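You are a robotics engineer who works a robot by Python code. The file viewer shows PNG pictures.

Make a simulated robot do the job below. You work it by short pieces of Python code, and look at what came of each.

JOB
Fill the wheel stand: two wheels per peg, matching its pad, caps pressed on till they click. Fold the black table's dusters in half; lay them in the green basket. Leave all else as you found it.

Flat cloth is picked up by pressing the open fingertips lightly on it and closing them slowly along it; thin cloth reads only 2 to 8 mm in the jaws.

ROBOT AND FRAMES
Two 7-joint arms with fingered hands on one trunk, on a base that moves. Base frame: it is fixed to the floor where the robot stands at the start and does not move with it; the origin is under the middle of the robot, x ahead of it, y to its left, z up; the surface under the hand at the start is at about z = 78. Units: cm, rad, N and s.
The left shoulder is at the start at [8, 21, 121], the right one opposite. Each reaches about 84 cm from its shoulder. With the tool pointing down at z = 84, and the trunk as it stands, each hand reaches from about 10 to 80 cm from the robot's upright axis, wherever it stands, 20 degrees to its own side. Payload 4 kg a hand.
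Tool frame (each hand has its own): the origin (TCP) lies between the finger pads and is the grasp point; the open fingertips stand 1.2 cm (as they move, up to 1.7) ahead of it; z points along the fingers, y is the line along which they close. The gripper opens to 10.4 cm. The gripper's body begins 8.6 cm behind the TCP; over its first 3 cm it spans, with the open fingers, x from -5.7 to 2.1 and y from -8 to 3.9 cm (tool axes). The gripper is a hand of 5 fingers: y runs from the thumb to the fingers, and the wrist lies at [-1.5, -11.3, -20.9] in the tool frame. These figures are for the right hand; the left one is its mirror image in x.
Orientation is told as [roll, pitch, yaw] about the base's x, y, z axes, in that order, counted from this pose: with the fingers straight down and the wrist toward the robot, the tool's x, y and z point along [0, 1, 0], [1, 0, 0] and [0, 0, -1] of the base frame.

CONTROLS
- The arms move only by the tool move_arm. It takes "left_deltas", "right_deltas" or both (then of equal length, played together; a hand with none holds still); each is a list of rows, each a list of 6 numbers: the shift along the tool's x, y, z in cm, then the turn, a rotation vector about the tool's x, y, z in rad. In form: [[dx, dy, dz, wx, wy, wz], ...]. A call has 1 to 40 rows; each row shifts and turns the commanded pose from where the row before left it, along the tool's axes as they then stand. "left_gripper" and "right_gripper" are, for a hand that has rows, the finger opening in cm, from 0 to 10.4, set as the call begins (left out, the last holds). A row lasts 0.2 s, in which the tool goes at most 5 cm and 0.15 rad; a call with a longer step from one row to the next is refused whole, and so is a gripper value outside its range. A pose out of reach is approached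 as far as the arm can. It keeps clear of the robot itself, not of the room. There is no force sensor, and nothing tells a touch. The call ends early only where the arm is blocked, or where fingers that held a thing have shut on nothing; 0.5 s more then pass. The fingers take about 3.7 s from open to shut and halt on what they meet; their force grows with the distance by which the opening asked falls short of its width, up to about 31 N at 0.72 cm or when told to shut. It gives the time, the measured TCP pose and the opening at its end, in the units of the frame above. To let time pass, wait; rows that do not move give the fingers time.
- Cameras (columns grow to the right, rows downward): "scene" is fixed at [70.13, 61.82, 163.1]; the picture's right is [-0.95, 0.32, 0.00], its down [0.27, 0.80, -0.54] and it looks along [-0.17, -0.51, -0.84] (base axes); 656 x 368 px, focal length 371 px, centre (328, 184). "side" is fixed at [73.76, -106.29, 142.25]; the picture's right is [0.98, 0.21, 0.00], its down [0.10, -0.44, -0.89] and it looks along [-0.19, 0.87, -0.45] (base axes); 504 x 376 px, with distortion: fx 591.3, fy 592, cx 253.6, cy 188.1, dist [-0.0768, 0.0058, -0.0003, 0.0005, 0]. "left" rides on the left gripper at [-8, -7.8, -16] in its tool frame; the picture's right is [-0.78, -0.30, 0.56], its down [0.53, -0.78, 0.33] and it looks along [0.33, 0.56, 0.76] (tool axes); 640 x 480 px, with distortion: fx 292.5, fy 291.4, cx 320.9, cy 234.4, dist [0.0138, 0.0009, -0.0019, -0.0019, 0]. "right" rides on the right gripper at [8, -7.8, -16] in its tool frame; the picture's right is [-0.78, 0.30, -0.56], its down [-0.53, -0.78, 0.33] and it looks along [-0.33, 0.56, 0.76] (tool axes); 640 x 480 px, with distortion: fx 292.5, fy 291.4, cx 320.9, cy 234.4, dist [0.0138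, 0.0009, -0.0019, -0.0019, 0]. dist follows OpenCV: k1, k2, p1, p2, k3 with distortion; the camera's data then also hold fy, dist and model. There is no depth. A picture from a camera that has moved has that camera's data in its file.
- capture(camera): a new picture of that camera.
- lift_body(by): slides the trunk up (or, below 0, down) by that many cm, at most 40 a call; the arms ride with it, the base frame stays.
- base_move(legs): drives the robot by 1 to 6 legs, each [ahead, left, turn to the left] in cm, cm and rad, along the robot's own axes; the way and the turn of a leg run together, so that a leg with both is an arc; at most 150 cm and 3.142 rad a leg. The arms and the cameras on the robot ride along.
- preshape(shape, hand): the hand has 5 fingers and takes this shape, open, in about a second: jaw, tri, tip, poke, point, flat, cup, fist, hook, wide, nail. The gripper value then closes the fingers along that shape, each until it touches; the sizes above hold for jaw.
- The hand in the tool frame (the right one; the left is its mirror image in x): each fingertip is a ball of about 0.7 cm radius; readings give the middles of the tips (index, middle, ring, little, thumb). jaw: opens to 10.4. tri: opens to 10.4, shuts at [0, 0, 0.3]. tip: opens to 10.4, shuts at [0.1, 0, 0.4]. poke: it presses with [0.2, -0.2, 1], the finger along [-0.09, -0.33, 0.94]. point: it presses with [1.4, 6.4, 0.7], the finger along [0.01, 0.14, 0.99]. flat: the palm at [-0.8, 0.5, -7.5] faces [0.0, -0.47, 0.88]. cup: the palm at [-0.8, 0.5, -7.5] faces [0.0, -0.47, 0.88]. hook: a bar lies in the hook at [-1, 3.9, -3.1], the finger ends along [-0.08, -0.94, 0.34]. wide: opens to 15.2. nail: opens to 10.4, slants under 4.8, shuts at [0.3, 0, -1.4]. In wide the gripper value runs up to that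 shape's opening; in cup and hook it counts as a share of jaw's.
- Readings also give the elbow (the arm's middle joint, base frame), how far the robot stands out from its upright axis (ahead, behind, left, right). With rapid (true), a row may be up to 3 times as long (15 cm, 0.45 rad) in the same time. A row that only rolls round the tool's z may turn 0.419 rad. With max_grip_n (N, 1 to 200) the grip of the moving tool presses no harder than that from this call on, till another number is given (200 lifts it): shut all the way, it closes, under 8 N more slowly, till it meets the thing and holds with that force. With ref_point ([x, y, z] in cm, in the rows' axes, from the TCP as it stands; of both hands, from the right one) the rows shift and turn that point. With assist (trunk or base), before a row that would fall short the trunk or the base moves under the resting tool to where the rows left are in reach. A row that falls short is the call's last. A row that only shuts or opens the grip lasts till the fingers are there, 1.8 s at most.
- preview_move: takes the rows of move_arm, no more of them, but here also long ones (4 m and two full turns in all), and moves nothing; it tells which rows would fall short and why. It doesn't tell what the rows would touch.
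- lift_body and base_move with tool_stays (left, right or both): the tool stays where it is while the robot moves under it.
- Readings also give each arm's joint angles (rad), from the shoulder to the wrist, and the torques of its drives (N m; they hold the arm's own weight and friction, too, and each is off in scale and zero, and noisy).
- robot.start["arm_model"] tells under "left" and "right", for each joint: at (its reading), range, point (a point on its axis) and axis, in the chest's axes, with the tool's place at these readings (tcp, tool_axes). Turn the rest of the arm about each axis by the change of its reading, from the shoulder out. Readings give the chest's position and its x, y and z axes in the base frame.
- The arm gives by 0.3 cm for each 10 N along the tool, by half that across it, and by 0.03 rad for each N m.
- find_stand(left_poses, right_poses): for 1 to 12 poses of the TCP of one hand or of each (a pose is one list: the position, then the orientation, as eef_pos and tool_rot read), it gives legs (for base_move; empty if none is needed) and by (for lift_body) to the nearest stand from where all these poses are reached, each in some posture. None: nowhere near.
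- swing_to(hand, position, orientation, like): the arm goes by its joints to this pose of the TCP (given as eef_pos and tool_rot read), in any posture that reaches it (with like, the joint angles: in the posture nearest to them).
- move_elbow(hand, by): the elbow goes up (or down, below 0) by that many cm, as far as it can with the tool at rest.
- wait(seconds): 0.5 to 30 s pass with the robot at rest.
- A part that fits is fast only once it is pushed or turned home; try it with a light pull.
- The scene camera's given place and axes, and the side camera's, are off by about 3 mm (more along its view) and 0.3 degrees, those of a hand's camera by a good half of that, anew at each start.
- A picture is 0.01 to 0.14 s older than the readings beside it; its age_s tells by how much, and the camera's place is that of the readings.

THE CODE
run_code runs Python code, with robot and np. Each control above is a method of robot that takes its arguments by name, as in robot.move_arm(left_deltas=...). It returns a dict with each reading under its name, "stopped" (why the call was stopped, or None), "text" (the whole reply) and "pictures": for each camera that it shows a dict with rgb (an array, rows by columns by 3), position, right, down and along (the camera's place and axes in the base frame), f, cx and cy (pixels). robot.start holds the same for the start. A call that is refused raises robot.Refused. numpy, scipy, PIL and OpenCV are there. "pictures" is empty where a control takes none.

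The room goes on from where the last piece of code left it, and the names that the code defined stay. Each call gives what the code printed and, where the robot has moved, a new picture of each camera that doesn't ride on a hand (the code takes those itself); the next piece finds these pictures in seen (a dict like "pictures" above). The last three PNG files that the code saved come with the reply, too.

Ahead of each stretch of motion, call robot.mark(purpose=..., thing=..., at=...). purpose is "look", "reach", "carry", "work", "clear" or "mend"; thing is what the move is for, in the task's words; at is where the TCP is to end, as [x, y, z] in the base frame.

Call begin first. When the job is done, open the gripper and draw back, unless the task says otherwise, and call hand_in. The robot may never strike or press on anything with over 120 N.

Request:
begin()

```text
The code runs in /workdir/runs/start0.
clock: 0.0
left_eef_pos: [48.53, 20.86, 97.65]
left_tool_rot: [-0.002, 0.0, -0.002]
left_finger_gap: 10.37
left_shape: jaw
left_fingertips: [[-0.54, 5.76, 0.31], [1.11, 5.85, 0.38], [2.76, 6.01, -0.04], [4.31, 5.77, -1.88], [0.03, -5.83, 0.16]]
left_joint angles: [0.834, 0.754, -0.997, 2.0, 0.476, -1.71, 0.48]
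left_joint torques: [-0.03, 8.03, 2.89, 3.29, -0.36, 0.72, 0.0]
left_elbow: [20.0, 36.7, 98.4]
right_eef_pos: [42.54, -21.72, 98.33]
right_tool_rot: [-0.002, 0.004, 0.002]
right_finger_gap: 10.37
right_shape: jaw
right_fingertips: [[0.62, 5.83, 0.32], [-1.11, 5.99, 0.42], [-2.85, 5.82, -0.01], [-4.29, 5.68, -1.87], [-0.02, -5.91, 0.18]]
right_joint angles: [-0.967, 1.005, 1.349, 2.217, -0.635, -1.703, -0.913]
right_joint torques: [0.55, 8.4, -3.53, 3.21, 0.72, 0.6, 0.11]
right_elbow: [20.7, 0.8, 104.6]
trunk travel left (down, up): [-58.5, 25.5]
robot x, y, heading: [0.07, 0.18, -0.001]
stands out: [56.0, 27.0, 44.0, 30.0]
chest position: [0.27, 0.1, 121.03]
chest axes: [[1.0, 0.0, -0.0023], [0.0, 1.0, -0.0008], [0.0023, 0.0008, 1.0]]
at 0 s; pictures: scene, side
```

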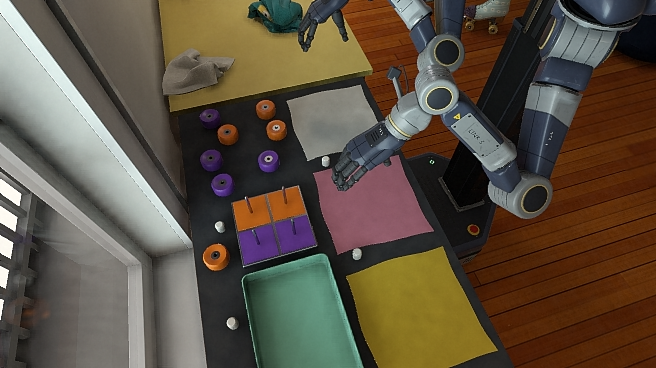

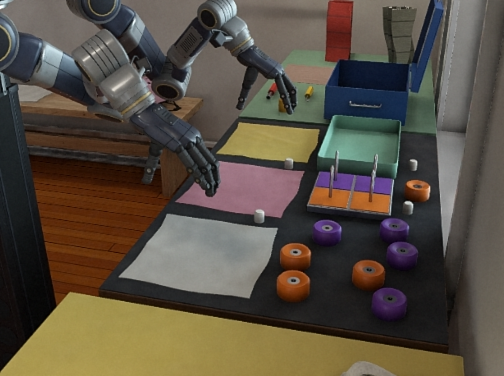

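```python
import numpy as np, cv2
from PIL import Image
print(robot.start.keys())
P={}
for c in ['scene','side','left','right']:
    r=robot.capture(camera=c)
    P[c]=r['pictures'][c]
    print(c,{k:v for k,v in P[c].items() if k!='rgb'})
def save(name,rgb,s=1,box=None):
    im=Image.fromarray(rgb)
    if box: im=im.crop(box)
    if s!=1: im=im.resize((int(im.width*s),int(im.height*s)),Image.BICUBIC)
    im.save(name)
save('scene.png',P['scene']['rgb'],3.2,(150,50,540,368))
save('left.png',P['left']['rgb'],2)
save('right.png',P['right']['rgb'],2)
print(robot.start['arm_model'])
```

```text
dict_keys(['stopped', 'text', 'clock', 'left_eef_pos', 'left_tool_rot', 'left_finger_gap', 'left_shape', 'left_fingertips', 'left_joint angles', 'left_joint torques', 'left_elbow', 'right_eef_pos', 'right_tool_rot', 'right_finger_gap', 'right_shape', 'right_fingertips', 'right_joint angles', 'right_joint torques', 'right_elbow', 'trunk travel left (down, up)', 'robot x, y, heading', 'stands out', 'chest position', 'chest axes', 'pictures', 'arm_model'])
scene {'position': array([ 70.13,  61.82, 163.1 ]), 'right': array([-0.9471,  0.3209,  0.    ]), 'down': array([ 0.2696,  0.7959, -0.5421]), 'along': array([-0.174 , -0.5135, -0.8403]), 'f': 371.2, 'cx': 328.0, 'cy': 184.0, 'age_s': 0.071}
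side {'position': array([  73.76, -106.29,  142.25]), 'right': array([0.9768, 0.214 , 0.    ]), 'down': array([ 0.0959, -0.4374, -0.8941]), 'along': array([-0.1914,  0.8734, -0.4478]), 'f': 591.3, 'cx': 253.6, 'cy': 188.1, 'fy': 592.0, 'dist': array([-0.0768,  0.0058, -0.0003,  0.0005,  0.    ]), 'model': 'radial', 'age_s': 0.119}
left {'position': array([ 40.65,  12.89, 113.77]), 'right': array([-0.2979, -0.7758, -0.5562]), 'down': array([-0.7751,  0.5367, -0.3334]), 'along': array([ 0.5572,  0.3318, -0.7613]), 'f': 292.5, 'cx': 320.9, 'cy': 234.4, 'fy': 291.4, 'dist': array([ 0.0138,  0.0009, -0.0019, -0.0019,  0.    ]), 'model': 'radial', 'age_s': 0.053}
right {'position': array([ 34.84, -13.64, 114.44]), 'right': array([ 0.2982, -0.7757,  0.5562]), 'down': array([-0.7774, -0.5355, -0.33  ]), 'along': array([ 0.5539, -0.334 , -0.7626]), 'f': 292.5, 'cx': 320.9, 'cy': 234.4, 'fy': 291.4, 'dist': array([ 0.0138,  0.0009, -0.0019, -0.0019,  0.    ]), 'model': 'radial', 'age_s': 0.046}
{'left': {'at': [0.83409, 0.75363, -0.99676, 1.99997, 0.47665, -1.70972, 0.47944], 'range': [[-1.8675, 1.8675], [-1.15192, 2.16421], [-2.56563, 2.56563], [0.03491, 2.56563], [-2.86234, 2.86234], [-2.00713, 2.00713], [-3.00197, 3.00197]], 'point': [[7.71, 20.9, 7.04], [7.73, 20.9, 0.04], [11.88, 25.47, -6.51], [19.8, 36.67, -22.53], [24.12, 31.58, -15.36], [36.66, 22.24, -2.25], [40.89, 22.23, -7.82]], 'axis': [[-0.0023, -0.0008, 1.0], [0.7407, -0.6719, 0.0011], [-0.4614, -0.5074, 0.7277], [-0.0079, -0.8179, -0.5753], [-0.6146, 0.4578, -0.6423], [-0.369, -0.8866, -0.2789], [-0.6053, 0.0015, 0.796]], 'slides': [False, False, False, False, False, False, False], 'tcp': [48.09, 20.71, -23.12], 'tool_axes': [[0.0021, 1.0, -0.0004], [1.0, -0.002, 0.0044], [0.0044, -0.0004, -1.0]]}, 'right': {'at':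 [-0.96674, 1.00583, 1.34949, 2.21692, -0.636, -1.70396, -0.91368], 'range': [[-1.8675, 1.8675], [-1.15192, 2.16421], [-2.56563, 2.56563], [0.03491, 2.56563], [-2.86234, 2.86234], [-2.00713, 2.00713], [-3.00197, 3.00197]], 'point': [[7.71, -21.1, 7.01], [7.73, -21.1, 0.01], [12.06, -14.84, -4.79], [20.42, 0.69, -16.38], [22.49, -7.4, -11.23], [30.73, -23.4, -1.63], [34.95, -23.39, -7.22]], 'axis': [[0.0023, 0.0008, -1.0], [0.823, -0.5681, 0.0014], [0.481, 0.6955, -0.5337], [-0.1142, -0.5539, -0.8247], [0.4044, -0.7842, 0.4706], [-0.6309, -0.6117, -0.4772], [0.6026, 0.001, -0.798]], 'slides': [False, False, False, False, False, False, False], 'tcp': [42.1, -21.88, -22.54], 'tool_axes': [[-0.0015, 1.0, 0.0002], [1.0, 0.0015, 0.001], [0.001, 0.0002, -1.0]]}}
at 0 s; pictures: scene.png, left.png, right.png
```

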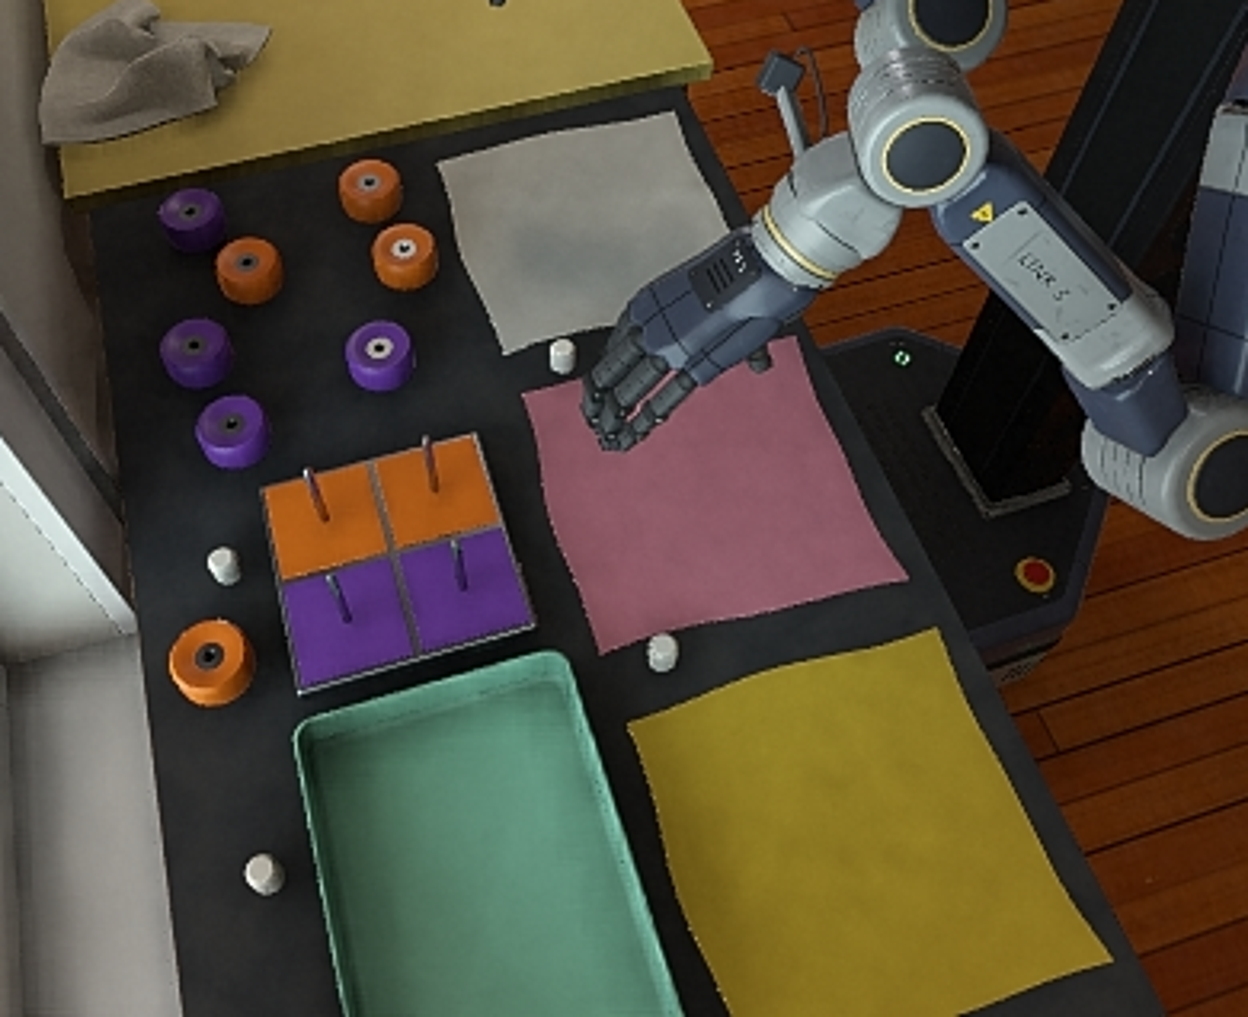

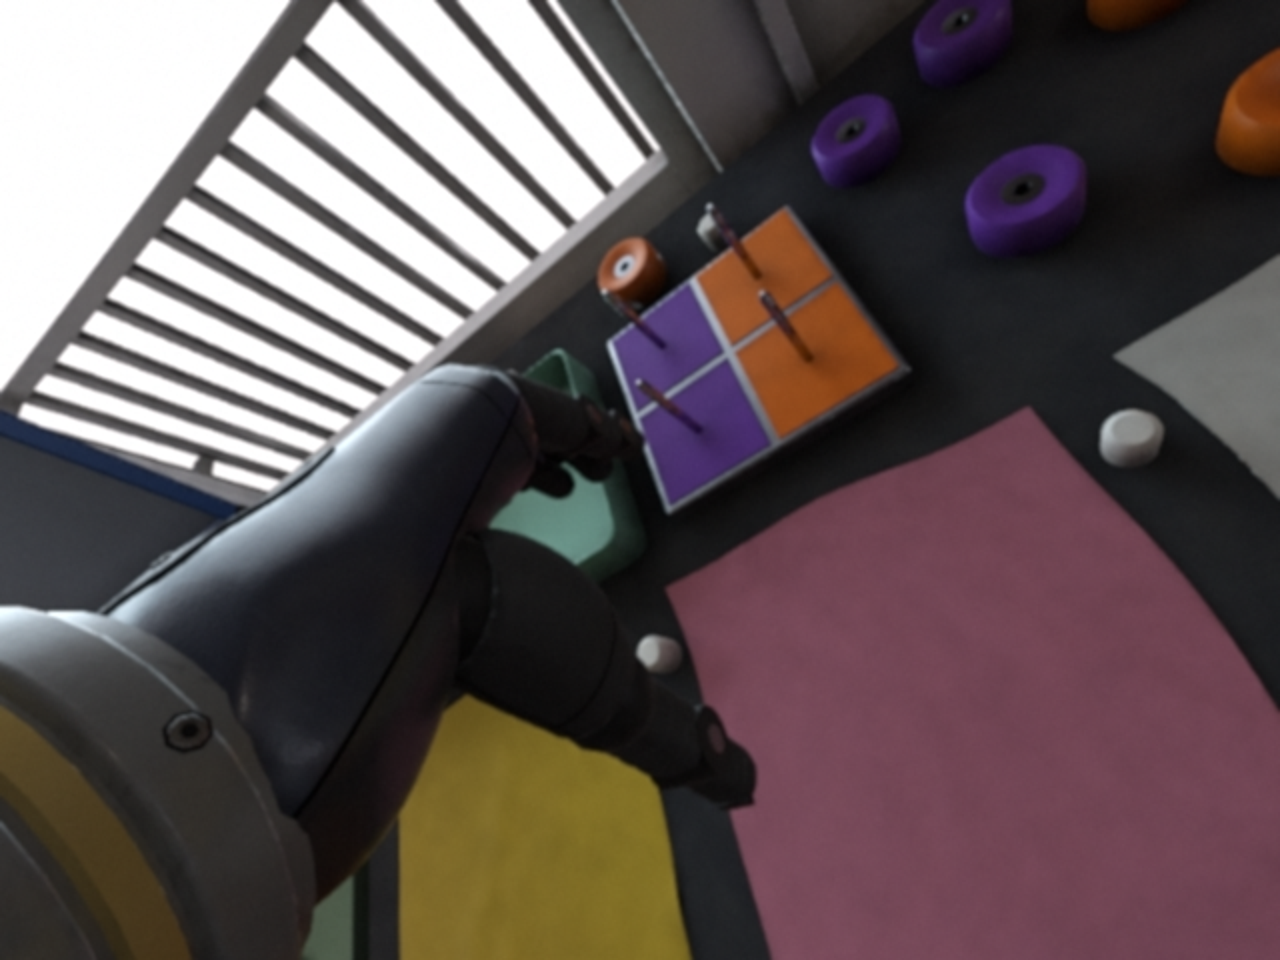

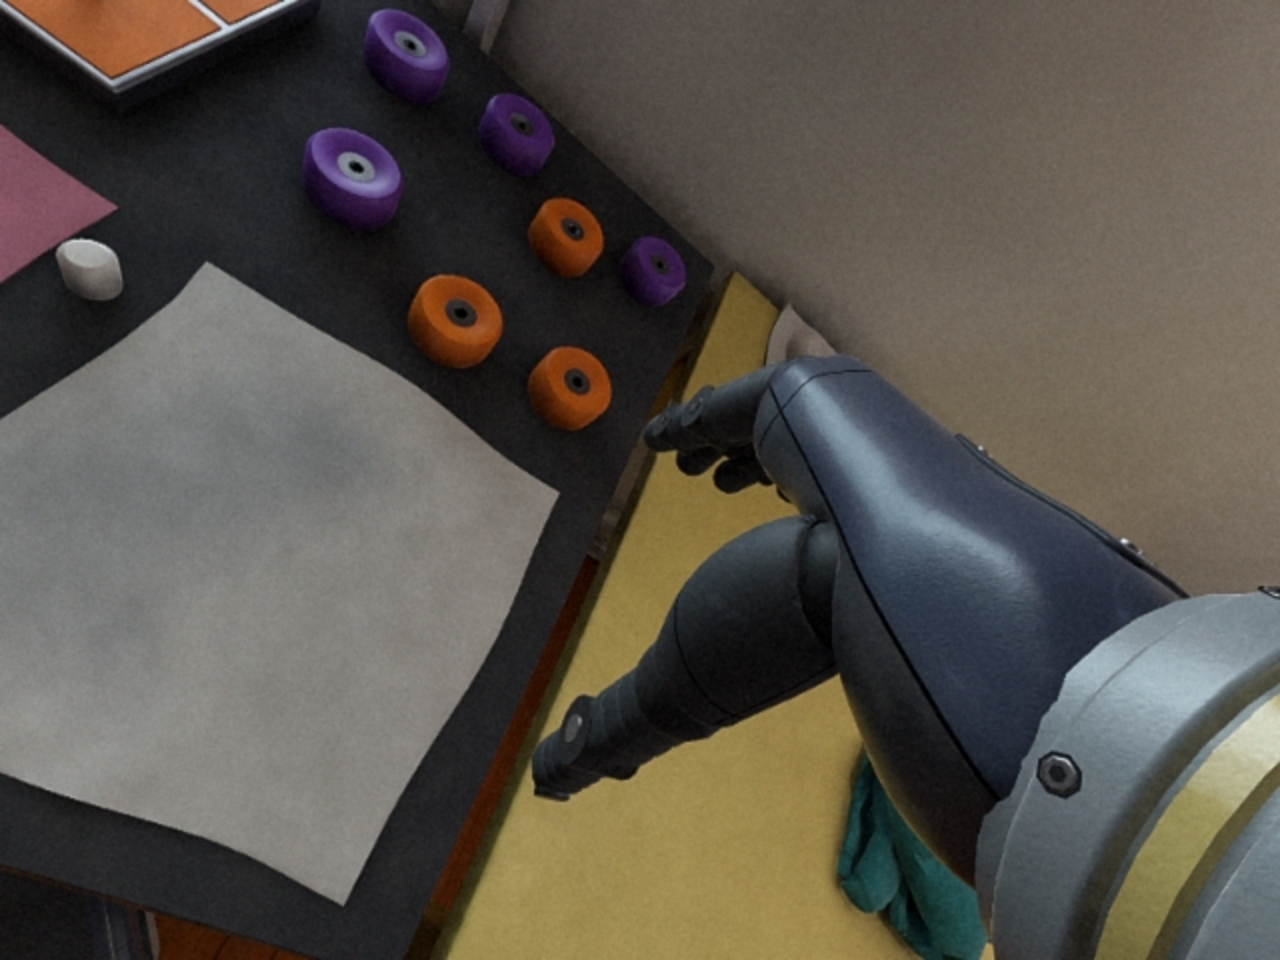

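```python
save('side.png',P['side']['rgb'],4,(200,90,470,340))
save('side2.png',P['side']['rgb'],2.5)
save('scene2.png',P['scene']['rgb'],2)
print(robot.start['text'])
```

```text
clock: 0.0
left_eef_pos: [48.53, 20.86, 97.65]
left_tool_rot: [-0.002, 0.0, -0.002]
left_finger_gap: 10.37
left_shape: jaw
left_fingertips: [[-0.54, 5.76, 0.31], [1.11, 5.85, 0.38], [2.76, 6.01, -0.04], [4.31, 5.77, -1.88], [0.03, -5.83, 0.16]]
left_joint angles: [0.834, 0.754, -0.997, 2.0, 0.476, -1.71, 0.48]
left_joint torques: [-0.03, 8.03, 2.89, 3.29, -0.36, 0.72, 0.0]
left_elbow: [20.0, 36.7, 98.4]
right_eef_pos: [42.54, -21.72, 98.33]
right_tool_rot: [-0.002, 0.004, 0.002]
right_finger_gap: 10.37
right_shape: jaw
right_fingertips: [[0.62, 5.83, 0.32], [-1.11, 5.99, 0.42], [-2.85, 5.82, -0.01], [-4.29, 5.68, -1.87], [-0.02, -5.91, 0.18]]
right_joint angles: [-0.967, 1.005, 1.349, 2.217, -0.635, -1.703, -0.913]
right_joint torques: [0.55, 8.4, -3.53, 3.21, 0.72, 0.6, 0.11]
right_elbow: [20.7, 0.8, 104.6]
trunk travel left (down, up): [-58.5, 25.5]
robot x, y, heading: [0.07, 0.18, -0.001]
stands out: [56.0, 27.0, 44.0, 30.0]
chest position: [0.27, 0.1, 121.03]
chest axes: [[1.0, 0.0, -0.0023], [0.0, 1.0, -0.0008], [0.0023, 0.0008, 1.0]]
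at 0 s; pictures: side.png, side2.png, scene2.png
```

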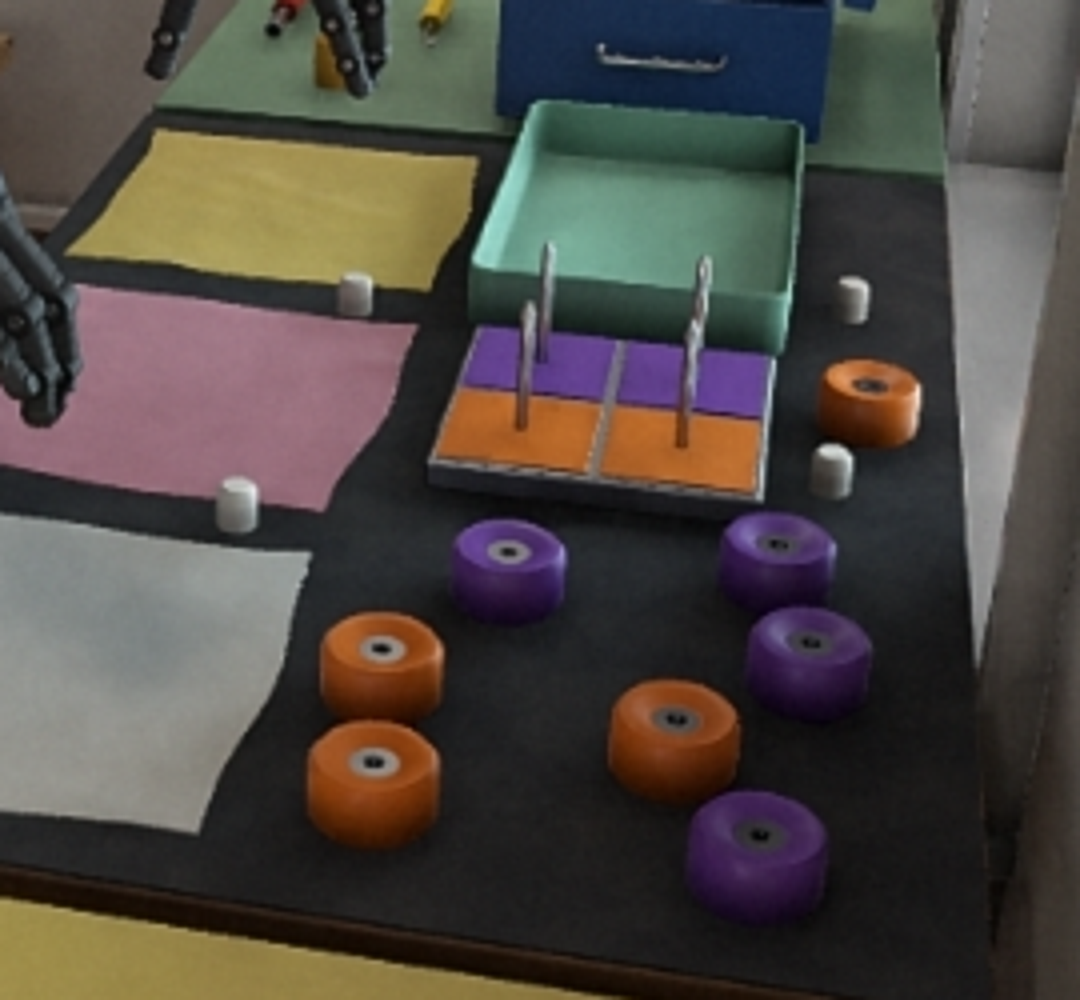

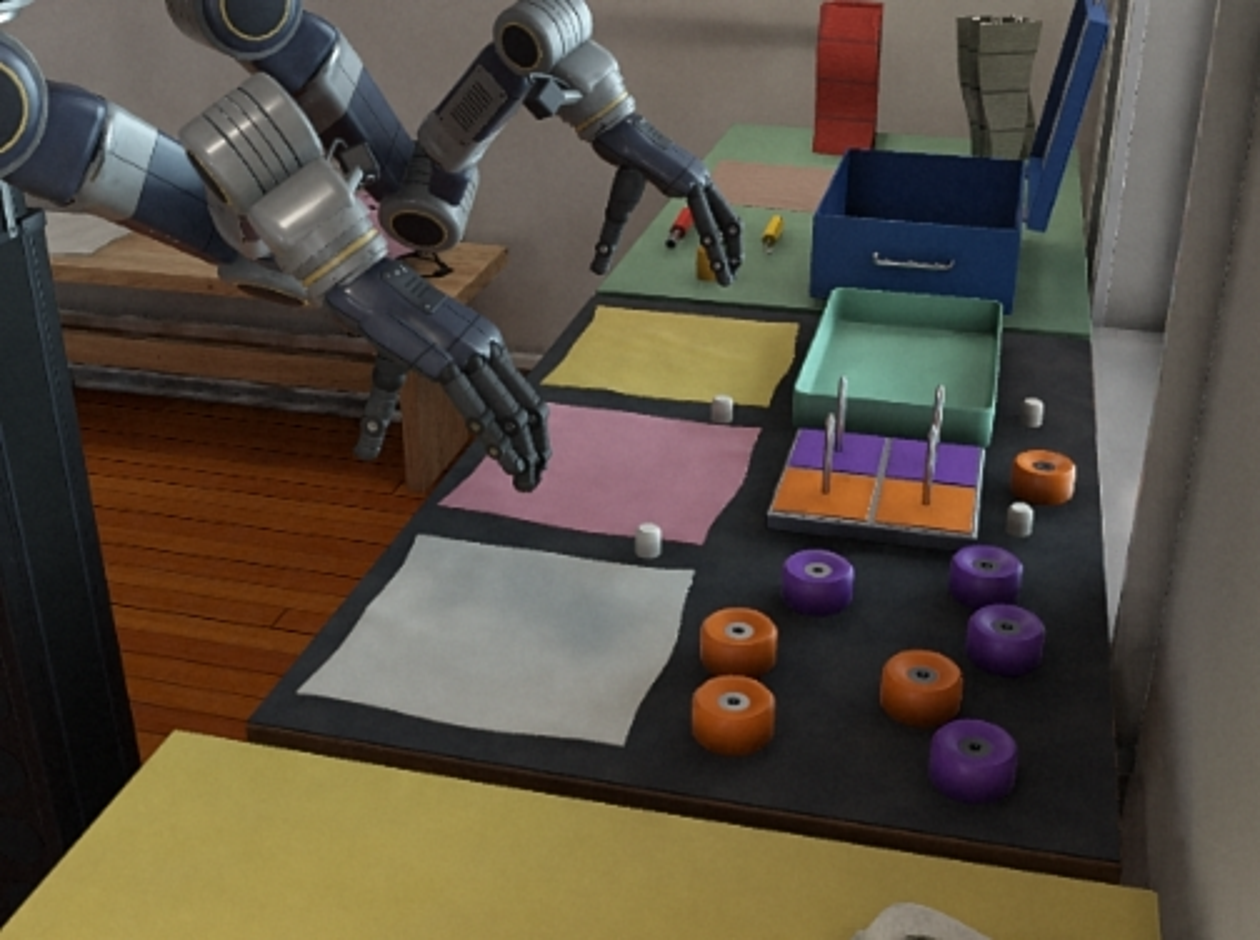

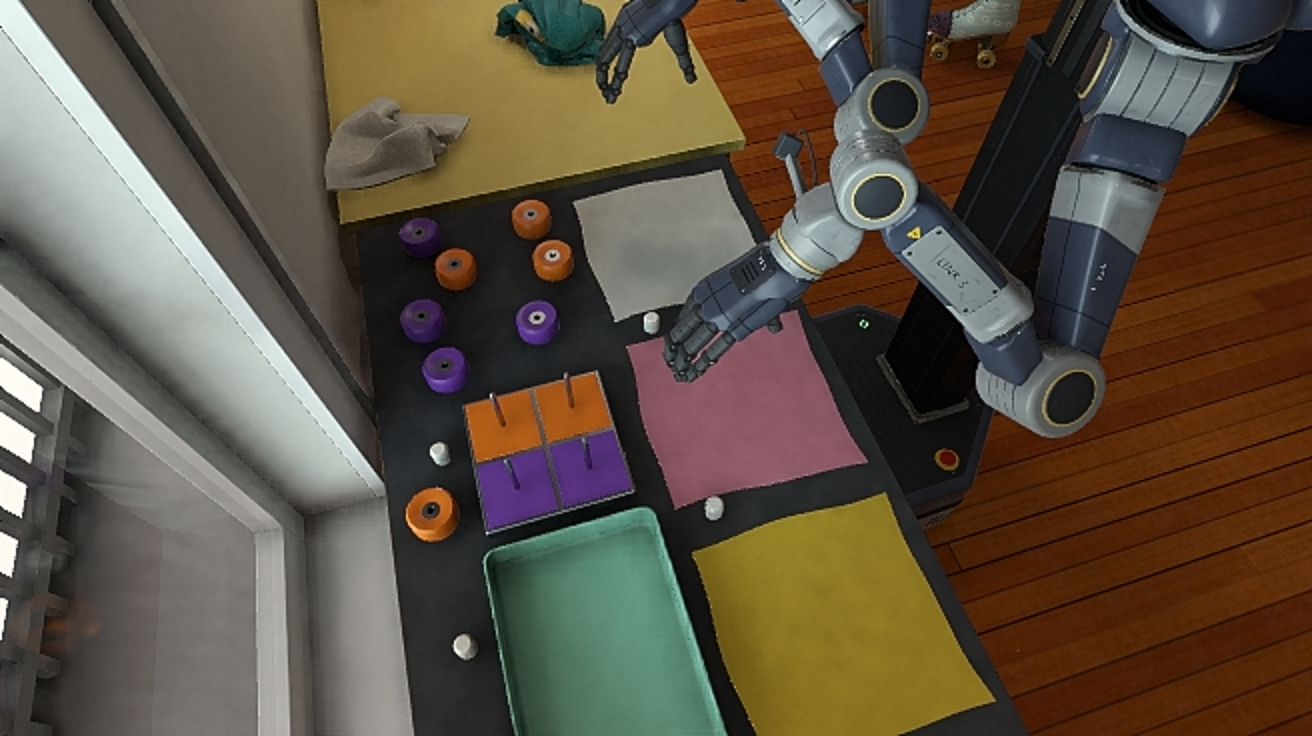

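```python
from scipy.optimize import least_squares
from scipy.spatial.transform import Rotation as Rot
from PIL import ImageDraw
def Kd(p):
    K=np.array([[p['f'],0,p['cx']],[0,p.get('fy',p['f']),p['cy']],[0,0,1.]])
    return K,np.array(p.get('dist',np.zeros(5)),float)
def camR(p):
    R=np.array([p['right'],p['down'],p['along']],float)
    u,s,vt=np.linalg.svd(R); return u@vt
def ray(p,u,v):
    K,d=Kd(p)
    x=cv2.undistortPoints(np.array([[[u,v]]],float),K,d)[0,0]
    r=camR(p).T@np.array([x[0],x[1],1.]); return np.array(p['position'],float), r/np.linalg.norm(r)
def onz(p,u,v,z):
    o,r=ray(p,u,v); return o+r*(z-o[2])/r[2]
def proj(p,X):
    X=np.atleast_2d(np.array(X,float)); K,d=Kd(p)
    Xc=(X-p['position'])@camR(p).T
    out=cv2.projectPoints(Xc,np.zeros(3),np.zeros(3),K,d)[0][:,0]
    return out if len(out)>1 else out[0]
def tri(obs):
    A=np.zeros((3,3));b=np.zeros(3)
    for p,u,v in obs:
        o,r=ray(p,u,v); M=np.eye(3)-np.outer(r,r); A+=M;b+=M@o
    X=np.linalg.solve(A,b)
    res=[np.round(proj(p,X)-[u,v],1).tolist() for p,u,v in obs]
    return X,res
def darkspot(p,u,v,r=2.5):
    g=p['rgb'].astype(float).mean(2)
    S=8
    n=int(np.ceil(r))+3
    x0,y0=int(round(u))-n,int(round(v))-n
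    if x0<0 or y0<0: return u,v
    sub=cv2.resize(g[y0:y0+2*n+1,x0:x0+2*n+1],None,fx=S,fy=S,interpolation=cv2.INTER_CUBIC)
    yy,xx=np.mgrid[:sub.shape[0],:sub.shape[1]]
    xx=(xx+.5)/S-.5+x0; yy=(yy+.5)/S-.5+y0
    for it in range(4):
        m=(xx-u)**2+(yy-v)**2<r*r
        lo=sub[m].min(); hi=np.percentile(sub[m],70)
        w=np.clip((lo+hi)/2-sub,0,None)*m
        u,v=(w*xx).sum()/w.sum(),(w*yy).sum()/w.sum()
    return u,v
def z2p(x,y,s,box=(0,0)): return ((x+.5)/s-.5+box[0],(y+.5)/s-.5+box[1])
sc=lambda x,y:z2p(x,y,3.2,(150,50)); sd=lambda x,y:z2p(x,y,4,(200,90)); hh=lambda x,y:z2p(x,y,2)
W={
'O1':dict(scene=sc(368,182),side=sd(374,762),right=hh(577,381)),
'O2':dict(scene=sc(403,248),side=sd(381,648),right=hh(460,313)),
'O3':dict(scene=sc(246,262),side=sd(676,719),right=hh(573,229)),
'O4':dict(scene=sc(209,656),side=sd(870,385),left=hh(623,266)),
'P1':dict(scene=sc(378,348),side=sd(508,552),right=hh(356,167),left=hh(1023,188)),
'P2':dict(scene=sc(231,424),side=sd(778,545),right=hh(409,45),left=hh(849,130)),
'P3':dict(scene=sc(193,345),side=sd(811,642),right=hh(521,125),left=hh(959,20)),
'P4':dict(scene=sc(190,211),side=sd(760,834),right=hh(660,265)),
}
WP={}
for k,o in W.items():
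    ob=[(P[c],*darkspot(P[c],*uv,r=2.2 if c=='scene' else 3)) for c,uv in o.items()]
    X,res=tri(ob); WP[k]=X; print(k,X.round(2),res)
F={
'pegOn_top':dict(scene=sc(426,438),side=sd(529,302),left=hh(762,292)),
'pegOf_top':dict(scene=sc(308,470),side=sd(694,320),left=hh(709,204)),
'pegPn_top':dict(scene=sc(455,540),side=sd(549,243),left=hh(640,381)),
'pegPf_top':dict(scene=sc(331,576),side=sd(705,257),left=hh(604,291)),
'pegOn_b':dict(scene=sc(434,489),side=sd(521,428),left=hh(808,358)),
'pegOf_b':dict(scene=sc(325,518),side=sd(682,445),left=hh(757,276)),
'pegPn_b':dict(scene=sc(462,587),side=sd(542,361),left=hh(700,430)),
'pegPf_b':dict(scene=sc(347,619),left=hh(662,346)),
'standOn':dict(scene=sc(476,432),side=sd(430,461),left=hh(910,369),right=hh(116,91)),
'standOf':dict(scene=sc(261,490),side=sd(764,499),left=hh(788,206)),
'standPn':dict(scene=sc(536,624),side=sd(478,326),left=hh(669,513)),
'standPf':dict(scene=sc(299,694),side=sd(776,356),left=hh(608,344)),
'grey_fl':dict(scene=sc(504,354),side=sd(312,552),left=hh(1114,356),right=hh(207,262)),
'grey_fr':dict(scene=sc(437,162),side=sd(199,833),right=hh(559,492)),
'grey_nr':dict(scene=sc(674,112),side=z2p(298,692,2.5),right=hh(344,906)),
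'pink_fr':dict(scene=sc(523,395),side=sd(325,511),left=hh(1030,406),right=hh(118,208)),
'pink_fl':dict(scene=sc(601,653),side=sd(418,325),left=hh(666,587)),
'pink_nr':dict(scene=sc(797,336),side=z2p(440,504,2.5)),
'yel_fr':dict(scene=sc(628,724),side=sd(431,290)),
'yel_nr':dict(scene=sc(937,628),side=sd(66,254)),
'yel_nl':dict(scene=sc(1113,961),side=sd(156,129)),
'cap1':dict(scene=sc(563,348),side=sd(237,484),left=hh(1131,426),right=hh(85,254)),
'cap2':dict(scene=sc(663,647),side=sd(356,277),left=hh(653,651)),
'cap3':dict(scene=sc(221,558),side=sd(833,451)),
'cap4':dict(scene=sc(260,870),side=sd(853,282)),
'bask_nr':dict(scene=sc(562,654),side=sd(472,266)),
'bask_fr':dict(scene=sc(296,728),side=sd(790,293)),
}
FP={}
for k,o in F.items():
    X,res=tri([(P[c],*uv) for c,uv in o.items()]); FP[k]=X; print(k,X.round(2),res)
```

```text
O1 [ 62.26 -20.89  81.08] [[0.3, 0.1], [0.5, -0.1], [0.3, 0.2]]
O2 [ 61.18 -11.76  81.13] [[0.3, -0.1], [0.5, 0.0], [0.1, 0.1]]
O3 [ 75.11 -14.76  81.09] [[0.1, 0.1], [-0.0, -0.1], [0.2, 0.0]]
O4 [84.69 21.87 80.99] [[-0.5, 0.2], [-1.3, 1.0], [-1.3, -1.0]]
P1 [65.99 -1.52 81.07] [[0.4, -0.0], [-0.3, 0.5], [-0.4, 0.7], [-1.7, -1.8]]
P2 [79.41  2.17 81.02] [[0.3, -0.3], [-0.2, 0.8], [-0.7, 0.5], [-1.7, -1.4]]
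P3 [81.05 -7.   81.  ] [[0.2, 0.0], [-0.6, 0.5], [-0.1, 0.7], [-1.7, -1.3]]
P4 [ 79.01 -22.65  81.04] [[0.0, 0.1], [0.2, -0.2], [0.1, 0.3]]
pegOn_top [65.07 13.32 88.28] [[0.1, -0.0], [-0.7, 0.8], [-1.8, -1.3]]
pegOf_top [74.08 13.06 88.19] [[-0.4, -0.3], [-0.8, 0.8], [-1.7, -0.1]]
pegPn_top [65.37 22.19 88.16] [[-0.0, 0.0], [-0.7, 0.7], [-1.6, -1.0]]
pegPf_top [74.37 22.06 88.14] [[-0.4, -0.1], [-0.8, 0.8], [-1.5, -0.5]]
pegOn_b [65.11 13.28 80.52] [[0.5, 0.2], [-0.6, 0.6], [-1.2, -1.7]]
pegOf_b [74.06 13.04 80.53] [[0.1, 0.2], [-0.9, 0.7], [-1.3, -1.3]]
pegPn_b [65.39 22.21 80.47] [[0.3, 0.1], [-0.9, 0.8], [-1.7, -1.5]]
pegPf_b [74.31 21.92 80.25] [[0.3, 0.2], [0.1, -0.5]]
standOn [60.46  8.87 80.2 ] [[0.1, 0.1], [-0.9, 0.5], [-1.9, -2.3], [-1.1, 0.5]]
standOf [78.54  8.43 80.02] [[-0.5, -0.1], [-1.7, 1.2], [-2.1, -0.9]]
standPn [60.99 26.86 80.29] [[0.2, 0.2], [-0.9, 0.5], [-1.2, -1.5]]
standPf [79.07 26.47 80.15] [[-0.3, 0.3], [-1.4, 1.1], [-1.6, -1.3]]
grey_fl [55.45  0.71 78.47] [[0.7, 0.0], [-0.4, 0.4], [-2.3, -2.6], [-0.3, 0.6]]
grey_fr [ 55.04 -24.03  78.45] [[0.0, 0.2], [0.4, -0.4], [0.4, 0.7]]
grey_nr [ 30.   -23.23  78.48] [[0.4, -0.1], [0.7, 0.2], [0.5, 0.1]]
pink_fr [55.3   5.27 78.43] [[0.1, -0.3], [-0.6, 0.4], [-2.7, -1.5], [-0.9, 0.8]]
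pink_fl [56.91 29.91 78.6 ] [[-0.1, 0.0], [-0.7, 0.4], [-1.2, -0.9]]
pink_nr [30.43  7.3  78.68] [[-0.2, 0.1], [-0.3, -0.2]]
yel_fr [57.01 35.75 78.65] [[-0.5, 0.2], [-0.5, -0.1]]
yel_nr [32.01 36.28 78.7 ] [[-0.2, 0.1], [-0.2, -0.1]]
yel_nl [32.35 60.96 78.85] [[-0.1, 0.1], [-0.1, -0.0]]
cap1 [50.9   3.24 80.72] [[0.3, -0.2], [-0.1, 0.3], [-1.9, -1.1], [-0.5, 0.4]]
cap2 [52.63 31.58 80.63] [[0.2, -0.6], [-0.5, 1.0], [-2.6, -0.7]]
cap3 [82.47 14.   80.78] [[-0.3, 0.1], [-0.3, 0.0]]
cap4 [84.   37.91 80.84] [[-0.7, 0.2], [-0.6, 0.0]]
bask_nr [60.25 30.67 82.8 ] [[-0.1, 0.0], [-0.1, -0.0]]
bask_fr [79.64 30.02 83.1 ] [[-1.2, 0.3], [-1.1, 0.0]]
at 0 s; pictures: none, as the robot has not moved
```

```python
s2=lambda x,y:z2p(x,y,2); d2=lambda x,y:z2p(x,y,2.5)
for n,uv in dict(nr=d2(249,722),fr=d2(1119,862),fl=d2(1090,335),nl=d2(592,303)).items(): print('table',n,onz(P['side'],*uv,78.2).round(1))
for n,uv in dict(nr=s2(729,155),fr=s2(357,232),f=s2(413,735),n=s2(1027,735)).items(): print('table',n,onz(P['scene'],*uv,78.2).round(1))
for n,uv in dict(nl=d2(834,288),fl=d2(1001,300),nr=d2(793,388),fr=d2(996,408)).items(): print('basket',n,onz(P['side'],*uv,83).round(1))
print('yel fl',onz(P['side'],*sd(478,157),78.5))
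print('toolbox', tri([(P['side'],*d2(811,297)),(P['side'],*d2(811,297.1))])[0] if 0 else onz(P['side'],*d2(811,297),78.3), onz(P['side'],*d2(1012,312),78.3))
for z in (15,20,25,30):
  print(z,[onz(P['scene'],*s2(*uv),z).round(0).tolist() for uv in [(880,360),(920,420),(968,405),(815,318),(868,305),(990,425),(968,487),(915,505)]])
print('wall corner',tri([(P['scene'],*s2(385,493)),(P['side'],*d2(1112,668)),(P['left'],*hh(722,171))]))
print('win corner',tri([(P['scene'],*s2(302,520)),(P['left'],*hh(666,157))]))
import inspect
print([m for m in dir(robot) if not m.startswith('_')])
def pose(p,yaw=0,roll=0,pitch=0): return list(map(float,p))+[roll,pitch,yaw]
r=robot.find_stand(right_poses=[pose([79,-22.7,80]),pose([81,-7,80],.2),pose([74.4,22,82],.5),pose([74.4,22,92],.5),pose([62,-21,80])],left_poses=[pose([84.7,22,80]),pose([84,38,80]),pose([51,3,80],-.3),pose([82.5,14,80],-.2)])
print(r)
```

```text
table nr [ 27.7 -27.1  78.2]
table fr [ 88.5 -29.2  78.2]
table fl [91.8 65.7 78.2]
table nl [31.1 63.3 78.2]
table nr [ 27.5 -26.4  78.2]
table fr [ 88.3 -28.7  78.2]
table f [90.8 44.5 78.2]
table n [30.8 64.9 78.2]
basket nl [61.2 61.9 83. ]
basket fl [80.8 62.1 83. ]
basket nr [60.  30.9 83. ]
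basket fr [80.2 30.4 83. ]
yel fl [57.28451699 61.17224145 78.5       ]
toolbox [57.70403896 71.19317548 78.3       ] [82.66728767 71.34335952 78.3       ]
15 [[-12.0, -14.0, 15.0], [-13.0, 4.0, 15.0], [-25.0, 4.0, 15.0], [-3.0, -30.0, 15.0], [-17.0, -30.0, 15.0], [-27.0, 10.0, 15.0], [-14.0, 22.0, 15.0], [-1.0, 22.0, 15.0]]
20 [[-9.0, -11.0, 20.0], [-10.0, 6.0, 20.0], [-22.0, 6.0, 20.0], [-0.0, -27.0, 20.0], [-14.0, -27.0, 20.0], [-24.0, 12.0, 20.0], [-11.0, 23.0, 20.0], [1.0, 23.0, 20.0]]
25 [[-6.0, -9.0, 25.0], [-7.0, 8.0, 25.0], [-19.0, 8.0, 25.0], [2.0, -24.0, 25.0], [-11.0, -23.0, 25.0], [-21.0, 13.0, 25.0], [-9.0, 24.0, 25.0], [3.0, 24.0, 25.0]]
30 [[-4.0, -6.0, 30.0], [-4.0, 10.0, 30.0], [-16.0, 10.0, 30.0], [5.0, -21.0, 30.0], [-8.0, -20.0, 30.0], [-17.0, 15.0, 30.0], [-6.0, 26.0, 30.0], [6.0, 26.0, 30.0]]
wall corner (array([93.19164085, 10.29484193, 70.34062833]), [[-6.2, -4.9], [6.6, -10.6], [10.3, 17.4]])
win corner (array([101.42693049,  14.31112684,  74.7890733 ]), [[-1.6, -2.0], [-0.6, 3.3]])
['Refused', 'start']
{'stopped': None, 'text': 'legs: [[30.0, 15.0, 0.0]]\nby: 0.0', 'legs': [[30.0, 15.0, 0.0]], 'by': 0.0, 'pictures': {}}
at 0 s; pictures: scene, side
```

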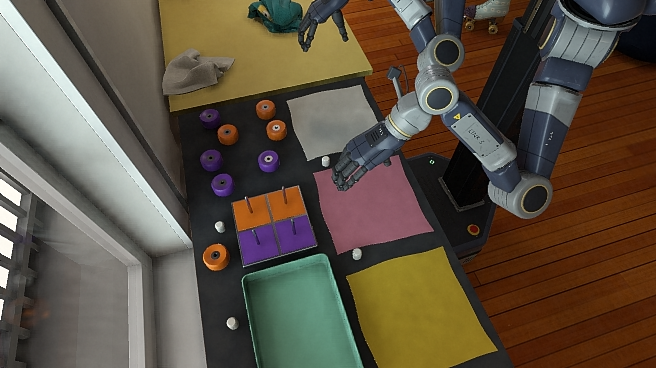

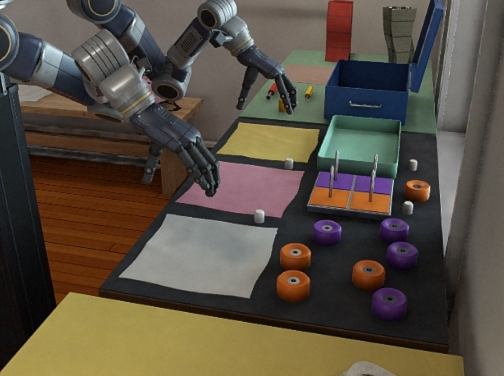

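```python
AM=robot.start['arm_model']
R0=np.array([[0,1,0],[1,0,0],[0,0,-1.]]).T
def rpy2R(r): return Rot.from_euler('xyz',r).as_matrix()@R0
def R2rpy(R): return Rot.from_matrix(R@R0.T).as_euler('xyz')
def fk(h,q):
    m=AM[h]; R=np.eye(3); t=np.zeros(3); pts=[]
    for i in range(7):
        a=np.array(m['axis'][i]);a=a/np.linalg.norm(a); p=np.array(m['point'][i])
        pts.append(R@p+t)
        Ri=Rot.from_rotvec(a*(q[i]-m['at'][i])).as_matrix()
        t=R@(p-Ri@p)+t; R=R@Ri
    return R@np.array(m['tcp'])+t, R@np.array(m['tool_axes']).T, np.array(pts)
def ik(h,chest,pos,R,q0=None,head=0):
    m=AM[h]; rg=np.array(m['range']); q0=np.array(m['at']) if q0 is None else np.array(q0)
    Rh=Rot.from_euler('z',head).as_matrix()
    pl=Rh.T@(np.array(pos)-chest); Rl=Rh.T@R
    def f(q):
        p,Rq,_=fk(h,q)
        return np.r_[p-pl,30*Rot.from_matrix(Rq@Rl.T).as_rotvec(),0.05*(q-q0)]
    s=least_squares(f,np.clip(q0,rg[:,0]+.06,rg[:,1]-.06),bounds=(rg[:,0]+.05,rg[:,1]-.05))
    return s.x,np.linalg.norm(s.fun[:6]),(Rh@fk(h,s.x)[2].T).T+chest
def wdist(h,chest,pos,R):
    w=np.array(pos)+R@np.array([-1.5 if h=='right' else 1.5,-11.3,-20.9])
    s=np.array(chest)+[7.7,21 if h=='left' else -21,0]
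    return np.linalg.norm(w-s)
for chest in ([22,12,121],[22,12,115],[25,12,121],[20,10,112]):
    chest=np.array(chest,float); print(chest)
    for h,n,p,yaw in [('right','P4',[79,-22.7,80],0),('right','O1',[62,-21,80],0),('right','P1',[66,-1.5,80],0.3),('right','P3',[81,-7,80],.2),('right','Pf',[74.4,22,82],.5),('right','Pf',[74.4,22,82],.2),('right','Pf',[74.4,22,92],.5),('right','On',[65,13,92],.3),('left','O4',[84.7,22,80],0),('left','c4',[84,38,80],0),('left','c1',[51,3,80],-.4),('left','c2',[52.6,31.6,80],0),('left','c3',[82.5,14,80],-.2)]:
        R=rpy2R([0,0,yaw]); q,e,pts=ik(h,chest,p,R)
        print('  ',h,n,round(wdist(h,chest,p,R),1),round(e,2),q.round(2),pts[3].round(0))
```

```text
[ 22.  12. 121.]
   right P4 45.6 0.0 [-0.35  0.89  1.44  1.29 -0.33 -1.13 -1.07] [ 51.   1. 102.]
   right O1 32.1 0.0 [-0.8   0.68  1.92  1.89 -0.02 -1.4  -1.28] [42.  6. 98.]
   right P1 32.9 0.0 [-1.36  0.81  1.92  1.85 -0.19 -1.18 -1.08] [ 33.  13. 101.]
   right P3 45.3 0.0 [-0.7   0.88  1.44  1.31 -0.37 -1.07 -0.94] [ 46.   7. 102.]
   right Pf 46.7 0.0 [-1.26  0.93  1.36  1.23 -0.6  -0.95 -0.51] [ 35.  14. 103.]
   right Pf 47.1 0.0 [-1.31  0.91  1.3   1.21 -0.86 -0.91 -0.01] [ 34.  14. 102.]
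   right Pf 43.8 0.0 [-1.26  1.06  1.22  1.38 -0.69 -1.2  -0.49] [ 36.  16. 106.]
   right On 31.4 0.0 [-1.6   0.91  1.43  1.91 -0.69 -1.31 -0.46] [ 27.  14. 102.]
   left O4 49.0 0.0 [ 0.31  0.79 -1.06  1.11  0.28 -1.04  0.69] [49. 41. 99.]
   left c4 47.9 0.0 [ 0.7   0.74 -1.02  1.17  0.47 -0.98  0.25] [44. 47. 98.]
   left c1 33.5 0.0 [ 0.3   0.29 -1.65  1.83 -0.24 -1.45  1.  ] [38. 37. 92.]
   left c2 23.2 0.0 [ 0.48 -0.62 -0.25  2.22  0.06 -0.99 -0.34] [13. 25. 98.]
   left c3 49.0 0.0 [ 0.18  0.8  -1.07  1.11  0.33 -1.02  0.62] [ 50.  38. 100.]
[ 22.  12. 115.]
   right P4 43.3 0.0 [-0.36  0.98  1.39  1.41 -0.41 -1.27 -1.04] [52.  1. 98.]
   right O1 28.7 0.0 [-0.71  0.75  1.75  2.02 -0.14 -1.58 -1.23] [44.  6. 93.]
   right P1 29.7 0.0 [-1.32  0.84  1.75  1.98 -0.3  -1.35 -1.  ] [34. 13. 95.]
   right P3 42.9 0.0 [-0.71  0.97  1.38  1.42 -0.45 -1.22 -0.91] [47.  8. 98.]
   right Pf 44.7 0.0 [-1.27  1.    1.28  1.33 -0.65 -1.11 -0.5 ] [35. 15. 98.]
   right Pf 45.2 0.0 [-1.32  0.98  1.22  1.31 -0.88 -1.06 -0.04] [34. 15. 98.]
   right Pf 43.1 0.0 [-1.23  1.15  1.12  1.41 -0.76 -1.33 -0.48] [ 37.  17. 102.]
   right On 30.4 0.0 [-1.5   0.98  1.22  1.95 -0.79 -1.49 -0.45] [30. 16. 98.]
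   left O4 46.9 0.0 [ 0.33  0.86 -1.02  1.22  0.33 -1.2   0.66] [50. 42. 95.]
   left c4 45.7 0.0 [ 0.7   0.81 -0.98  1.28  0.5  -1.14  0.26] [45. 48. 94.]
   left c1 30.3 0.0 [ 0.07  0.44 -1.46  1.96 -0.12 -1.66  1.03] [42. 36. 88.]
   left c2 18.3 0.0 [ 1.68  1.   -2.4   2.39  0.04 -1.2   1.1 ] [ 26.  59. 100.]
   left c3 46.9 0.0 [ 0.2   0.87 -1.04  1.22  0.38 -1.17  0.61] [51. 39. 95.]
[ 25.  12. 121.]
   right P4 43.1 0.0 [-0.41  0.84  1.49  1.41 -0.27 -1.2  -1.11] [ 52.   2. 101.]
   right O1 30.2 0.0 [-0.84  0.7   2.04  1.96  0.02 -1.45 -1.37] [45.  7. 99.]
   right P1 30.6 0.0 [-1.45  0.86  2.05  1.94 -0.16 -1.17 -1.16] [ 34.  14. 102.]
   right P3 42.6 0.0 [-0.8   0.83  1.5   1.44 -0.31 -1.12 -0.96] [ 47.   8. 101.]
   right Pf 44.4 0.0 [-1.38  0.89  1.4   1.35 -0.58 -0.98 -0.5 ] [ 35.  14. 102.]
   right Pf 45.0 0.0 [-1.44  0.88  1.35  1.32 -0.85 -0.93  0.  ] [ 34.  14. 101.]
   right Pf 41.4 0.0 [-1.36  1.02  1.24  1.49 -0.68 -1.23 -0.48] [ 36.  16. 105.]
   right On 29.1 0.0 [-1.73  0.91  1.5   2.   -0.71 -1.3  -0.44] [ 27.  14. 103.]
   left O4 46.4 0.0 [ 0.39  0.72 -1.1   1.25  0.22 -1.1   0.71] [50. 42. 98.]
   left c4 45.2 0.0 [ 0.8   0.66 -1.06  1.31  0.42 -1.02  0.24] [44. 47. 97.]
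   left c1 32.6 0.0 [ 0.32  0.3  -1.78  1.87 -0.28 -1.5   1.1 ] [41. 38. 93.]
   left c2 21.9 2.74 [ 1.59  1.04 -2.52  2.26 -0.03 -1.11  1.26] [ 31.  60. 107.]
   left c3 46.5 0.0 [ 0.25  0.73 -1.12  1.25  0.27 -1.08  0.66] [51. 39. 98.]
[ 20.  10. 112.]
   right P4 43.6 0.0 [-0.39  1.05  1.34  1.39 -0.5  -1.29 -0.97] [51.  0. 97.]
   right O1 28.0 0.0 [-0.73  0.82  1.64  2.04 -0.25 -1.6  -1.15] [43.  5. 92.]
   right P1 30.4 0.0 [-1.27  0.87  1.58  1.95 -0.41 -1.39 -0.89] [33. 11. 93.]
   right P3 43.9 0.0 [-0.7   1.04  1.32  1.37 -0.54 -1.23 -0.83] [46.  7. 96.]
   right Pf 46.7 0.0 [-1.19  1.08  1.2   1.23 -0.72 -1.13 -0.44] [36. 14. 97.]
   right Pf 47.2 0.0 [-1.23  1.06  1.13  1.2  -0.93 -1.1   0.01] [35. 14. 97.]
   right Pf 45.8 0.0 [-1.16  1.24  1.06  1.28 -0.81 -1.34 -0.42] [ 37.  15. 101.]
   right On 33.1 0.0 [-1.41  1.07  1.1   1.84 -0.86 -1.53 -0.41] [30. 15. 97.]
   left O4 47.6 0.0 [ 0.34  0.94 -0.98  1.18  0.41 -1.22  0.59] [50. 40. 94.]
   left c4 47.1 0.0 [ 0.67  0.9  -0.92  1.21  0.57 -1.17  0.21] [45. 46. 93.]
   left c1 28.3 0.0 [ 0.13  0.5  -1.41  2.03 -0.02 -1.72  0.96] [42. 35. 86.]
   left c2 17.7 0.0 [ 0.71 -0.36 -0.45  2.41  0.05 -1.47 -0.33] [18. 24. 85.]
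   left c3 47.3 0.0 [ 0.22  0.94 -1.    1.2   0.45 -1.2   0.54] [50. 38. 94.]
at 0 s; pictures: none, as the robot has not moved
```

```python
# observations: (picture, camera name, feature, u, v, sigma)
OBS=[]
for k,o in W.items():
    for c,uv in o.items():
        OBS.append((P[c],c,k,*darkspot(P[c],*uv,r=2.2 if c=='scene' else 3),0.25))
for k,o in F.items():
    if k.startswith(('bask','cap')): continue
    for c,uv in o.items(): OBS.append((P[c],c,k,*uv,0.7 if not k.endswith('_b') else 1.0))
CAMS=['scene','side','left','right']
def corr(p,x):
    R=camR(p); q=dict(p)
    q['position']=np.array(p['position'])+R.T@x[:3]
    R2=Rot.from_rotvec(x[3:]).as_matrix()@R
    q['right'],q['down'],q['along']=R2
    return q
CX={c:np.zeros(6) for c in CAMS}
X0={**WP,**FP}
def fastproj(p,R,pos,X):
    Xc=R@(X-pos); x,y=Xc[0]/Xc[2],Xc[1]/Xc[2]
    d=p.get('dist',None)
    if d is not None:
        r2=x*x+y*y; k=1+d[0]*r2+d[1]*r2*r2
        x,y=x*k+2*d[2]*x*y+d[3]*(r2+2*x*x), y*k+d[2]*(r2+2*y*y)+2*d[3]*x*y
    return np.array([p['f']*x+p['cx'],p.get('fy',p['f'])*y+p['cy']])
def bundle(extra=None,verbose=True):
    names=sorted({o[2] for o in OBS}); idx={n:i for i,n in enumerate(names)}
    for n in names:
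        if n not in X0: X0[n]=tri([(o[0],o[3],o[4]) for o in OBS if o[2]==n])[0]
    Rs=[camR(o[0]) for o in OBS]
    sig={'scene':[.3,.3,.5]+[.005]*3,'side':[.3,.3,.5]+[.005]*3,'left':[.17,.17,.25]+[.003]*3,'right':[.17,.17,.25]+[.003]*3}
    def f(x):
        cx={c:x[6*i:6*i+6] for i,c in enumerate(CAMS)}; dR={c:Rot.from_rotvec(cx[c][3:]).as_matrix() for c in CAMS}
        X=x[24:].reshape(-1,3); r=[]
        for o,R in zip(OBS,Rs):
            p,c,n,u,v,s=o
            r+=list((fastproj(p,dR[c]@R,p['position']+R.T@cx[c][:3],X[idx[n]])-[u,v])/s)
        for c in CAMS: r+=list(cx[c]/sig[c])
        wz=np.array([X[idx[k]][2] for k in W]); r+=list((wz-wz.mean())/0.02)
        wz=np.array([X[idx[k]][2] for k in names if k.endswith('_top')]); r+=list((wz-wz.mean())/0.02)
        for g in ('On','Of','Pn','Pf'): r+=list((X[idx['peg'+g+'_top']][:2]-X[idx['peg'+g+'_b']][:2])/0.02)
        if extra: r+=list(extra({n:X[i] for n,i in idx.items()},cx))
        return np.array(r)
    x=np.r_[np.concatenate([CX[c] for c in CAMS]),np.concatenate([X0[n] for n in names])]
    s=least_squares(f,x,loss='soft_l1',f_scale=2,x_scale='jac')
    for i,c in enumerate(CAMS): CX[c]=s.x[6*i:6*i+6]
    for n,i in idx.items(): X0[n]=s.x[24+3*i:27+3*i]
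    if verbose:
        print('rms',np.sqrt(np.mean(s.fun**2)))
        for c in CAMS: print(c,CX[c][:3].round(2),np.degrees(CX[c][3:]).round(2))
    return s
s=bundle()
for n in X0: print(n,X0[n].round(2))
def cc(p,c): return corr(p,CX[c])
def circ(c,r,z,n=48):
    a=np.linspace(0,2*np.pi,n); return np.c_[c[0]+r*np.cos(a),c[1]+r*np.sin(a),np.full(n,z)]
def view(p,box,s,lines=(),pts=(),gain=1.0,gamma=1.0):
    a=(np.clip((p['rgb']/255.)**gamma*gain,0,1)*255).astype(np.uint8)
    im=Image.fromarray(a).crop(box); im=im.resize((int(im.width*s),int(im.height*s)),Image.BICUBIC)
    d=ImageDraw.Draw(im)
    T=lambda uv:[((u-box[0]+.5)*s-.5,(v-box[1]+.5)*s-.5) for u,v in np.atleast_2d(uv)]
    for L in lines: d.line(T(proj(p,L)),fill=(0,255,0),width=1)
    for X in pts:
        (x,y),=T(proj(p,X)); d.line([(x-5,y),(x+5,y)],fill=(255,0,0)); d.line([(x,y-5),(x,y+5)],fill=(255,0,0))
    return im
L=[]
for k in W: L+=[circ(X0[k],2.65,78.5),circ(X0[k],2.65,80.9),circ(X0[k],1.1,X0[k][2])]
view(cc(P['right'],'right'),(140,50,320,230),6,L,gamma=.6).save('a.png')
view(cc(P['side'],'side'),(240,200,430,325),6,L,gamma=.6).save('b.png')
view(cc(P['left'],'left'),(280,80,480,270),6,gamma=.6).save('c.png')
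```

```text
rms 0.406140115434991
scene [-0.16 -0.11 -0.18] [ 0.15 -0.14 -0.23]
side [ 0.28 -0.11  0.26] [ 0.19  0.17 -0.03]
left [-0.05 -0.04  0.08] [-0.11  0.08  0.03]
right [-0.05  0.23 -0.06] [ 0.05 -0.02  0.04]
O1 [ 62.13 -20.97  80.86]
O2 [ 61.06 -11.83  80.87]
O3 [ 75.01 -14.84  80.87]
O4 [84.7  21.82 80.87]
P1 [65.98 -1.54 80.87]
P2 [79.39  2.12 80.87]
P3 [81.03 -7.04 80.87]
P4 [ 78.9  -22.76  80.87]
pegOn_top [65.11 13.29 88.06]
pegOf_top [74.11 12.99 88.06]
pegPn_top [65.38 22.18 88.06]
pegPf_top [74.38 22.   88.06]
pegOn_b [65.11 13.29 80.33]
pegOf_b [74.11 12.99 80.35]
pegPn_b [65.38 22.18 80.26]
pegPf_b [74.38 22.   80.36]
standOn [60.44  8.88 79.94]
standOf [78.55  8.36 79.89]
standPn [61.02 26.91 80.05]
standPf [79.09 26.45 79.97]
grey_fl [55.39  0.71 78.21]
grey_fr [ 54.93 -24.1   78.19]
grey_nr [ 29.73 -23.3   78.25]
pink_fr [55.25  5.23 78.23]
pink_fl [56.97 29.96 78.33]
pink_nr [30.25  7.38 78.26]
yel_fr [56.91 35.77 78.15]
yel_nr [31.78 36.42 78.15]
yel_nl [32.1  61.28 78.11]
cap1 [50.9   3.24 80.72]
cap2 [52.63 31.58 80.63]
cap3 [82.47 14.   80.78]
cap4 [84.   37.91 80.84]
bask_nr [60.25 30.67 82.8 ]
bask_fr [79.64 30.02 83.1 ]
at 0 s; pictures: a.png, b.png, c.png
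```

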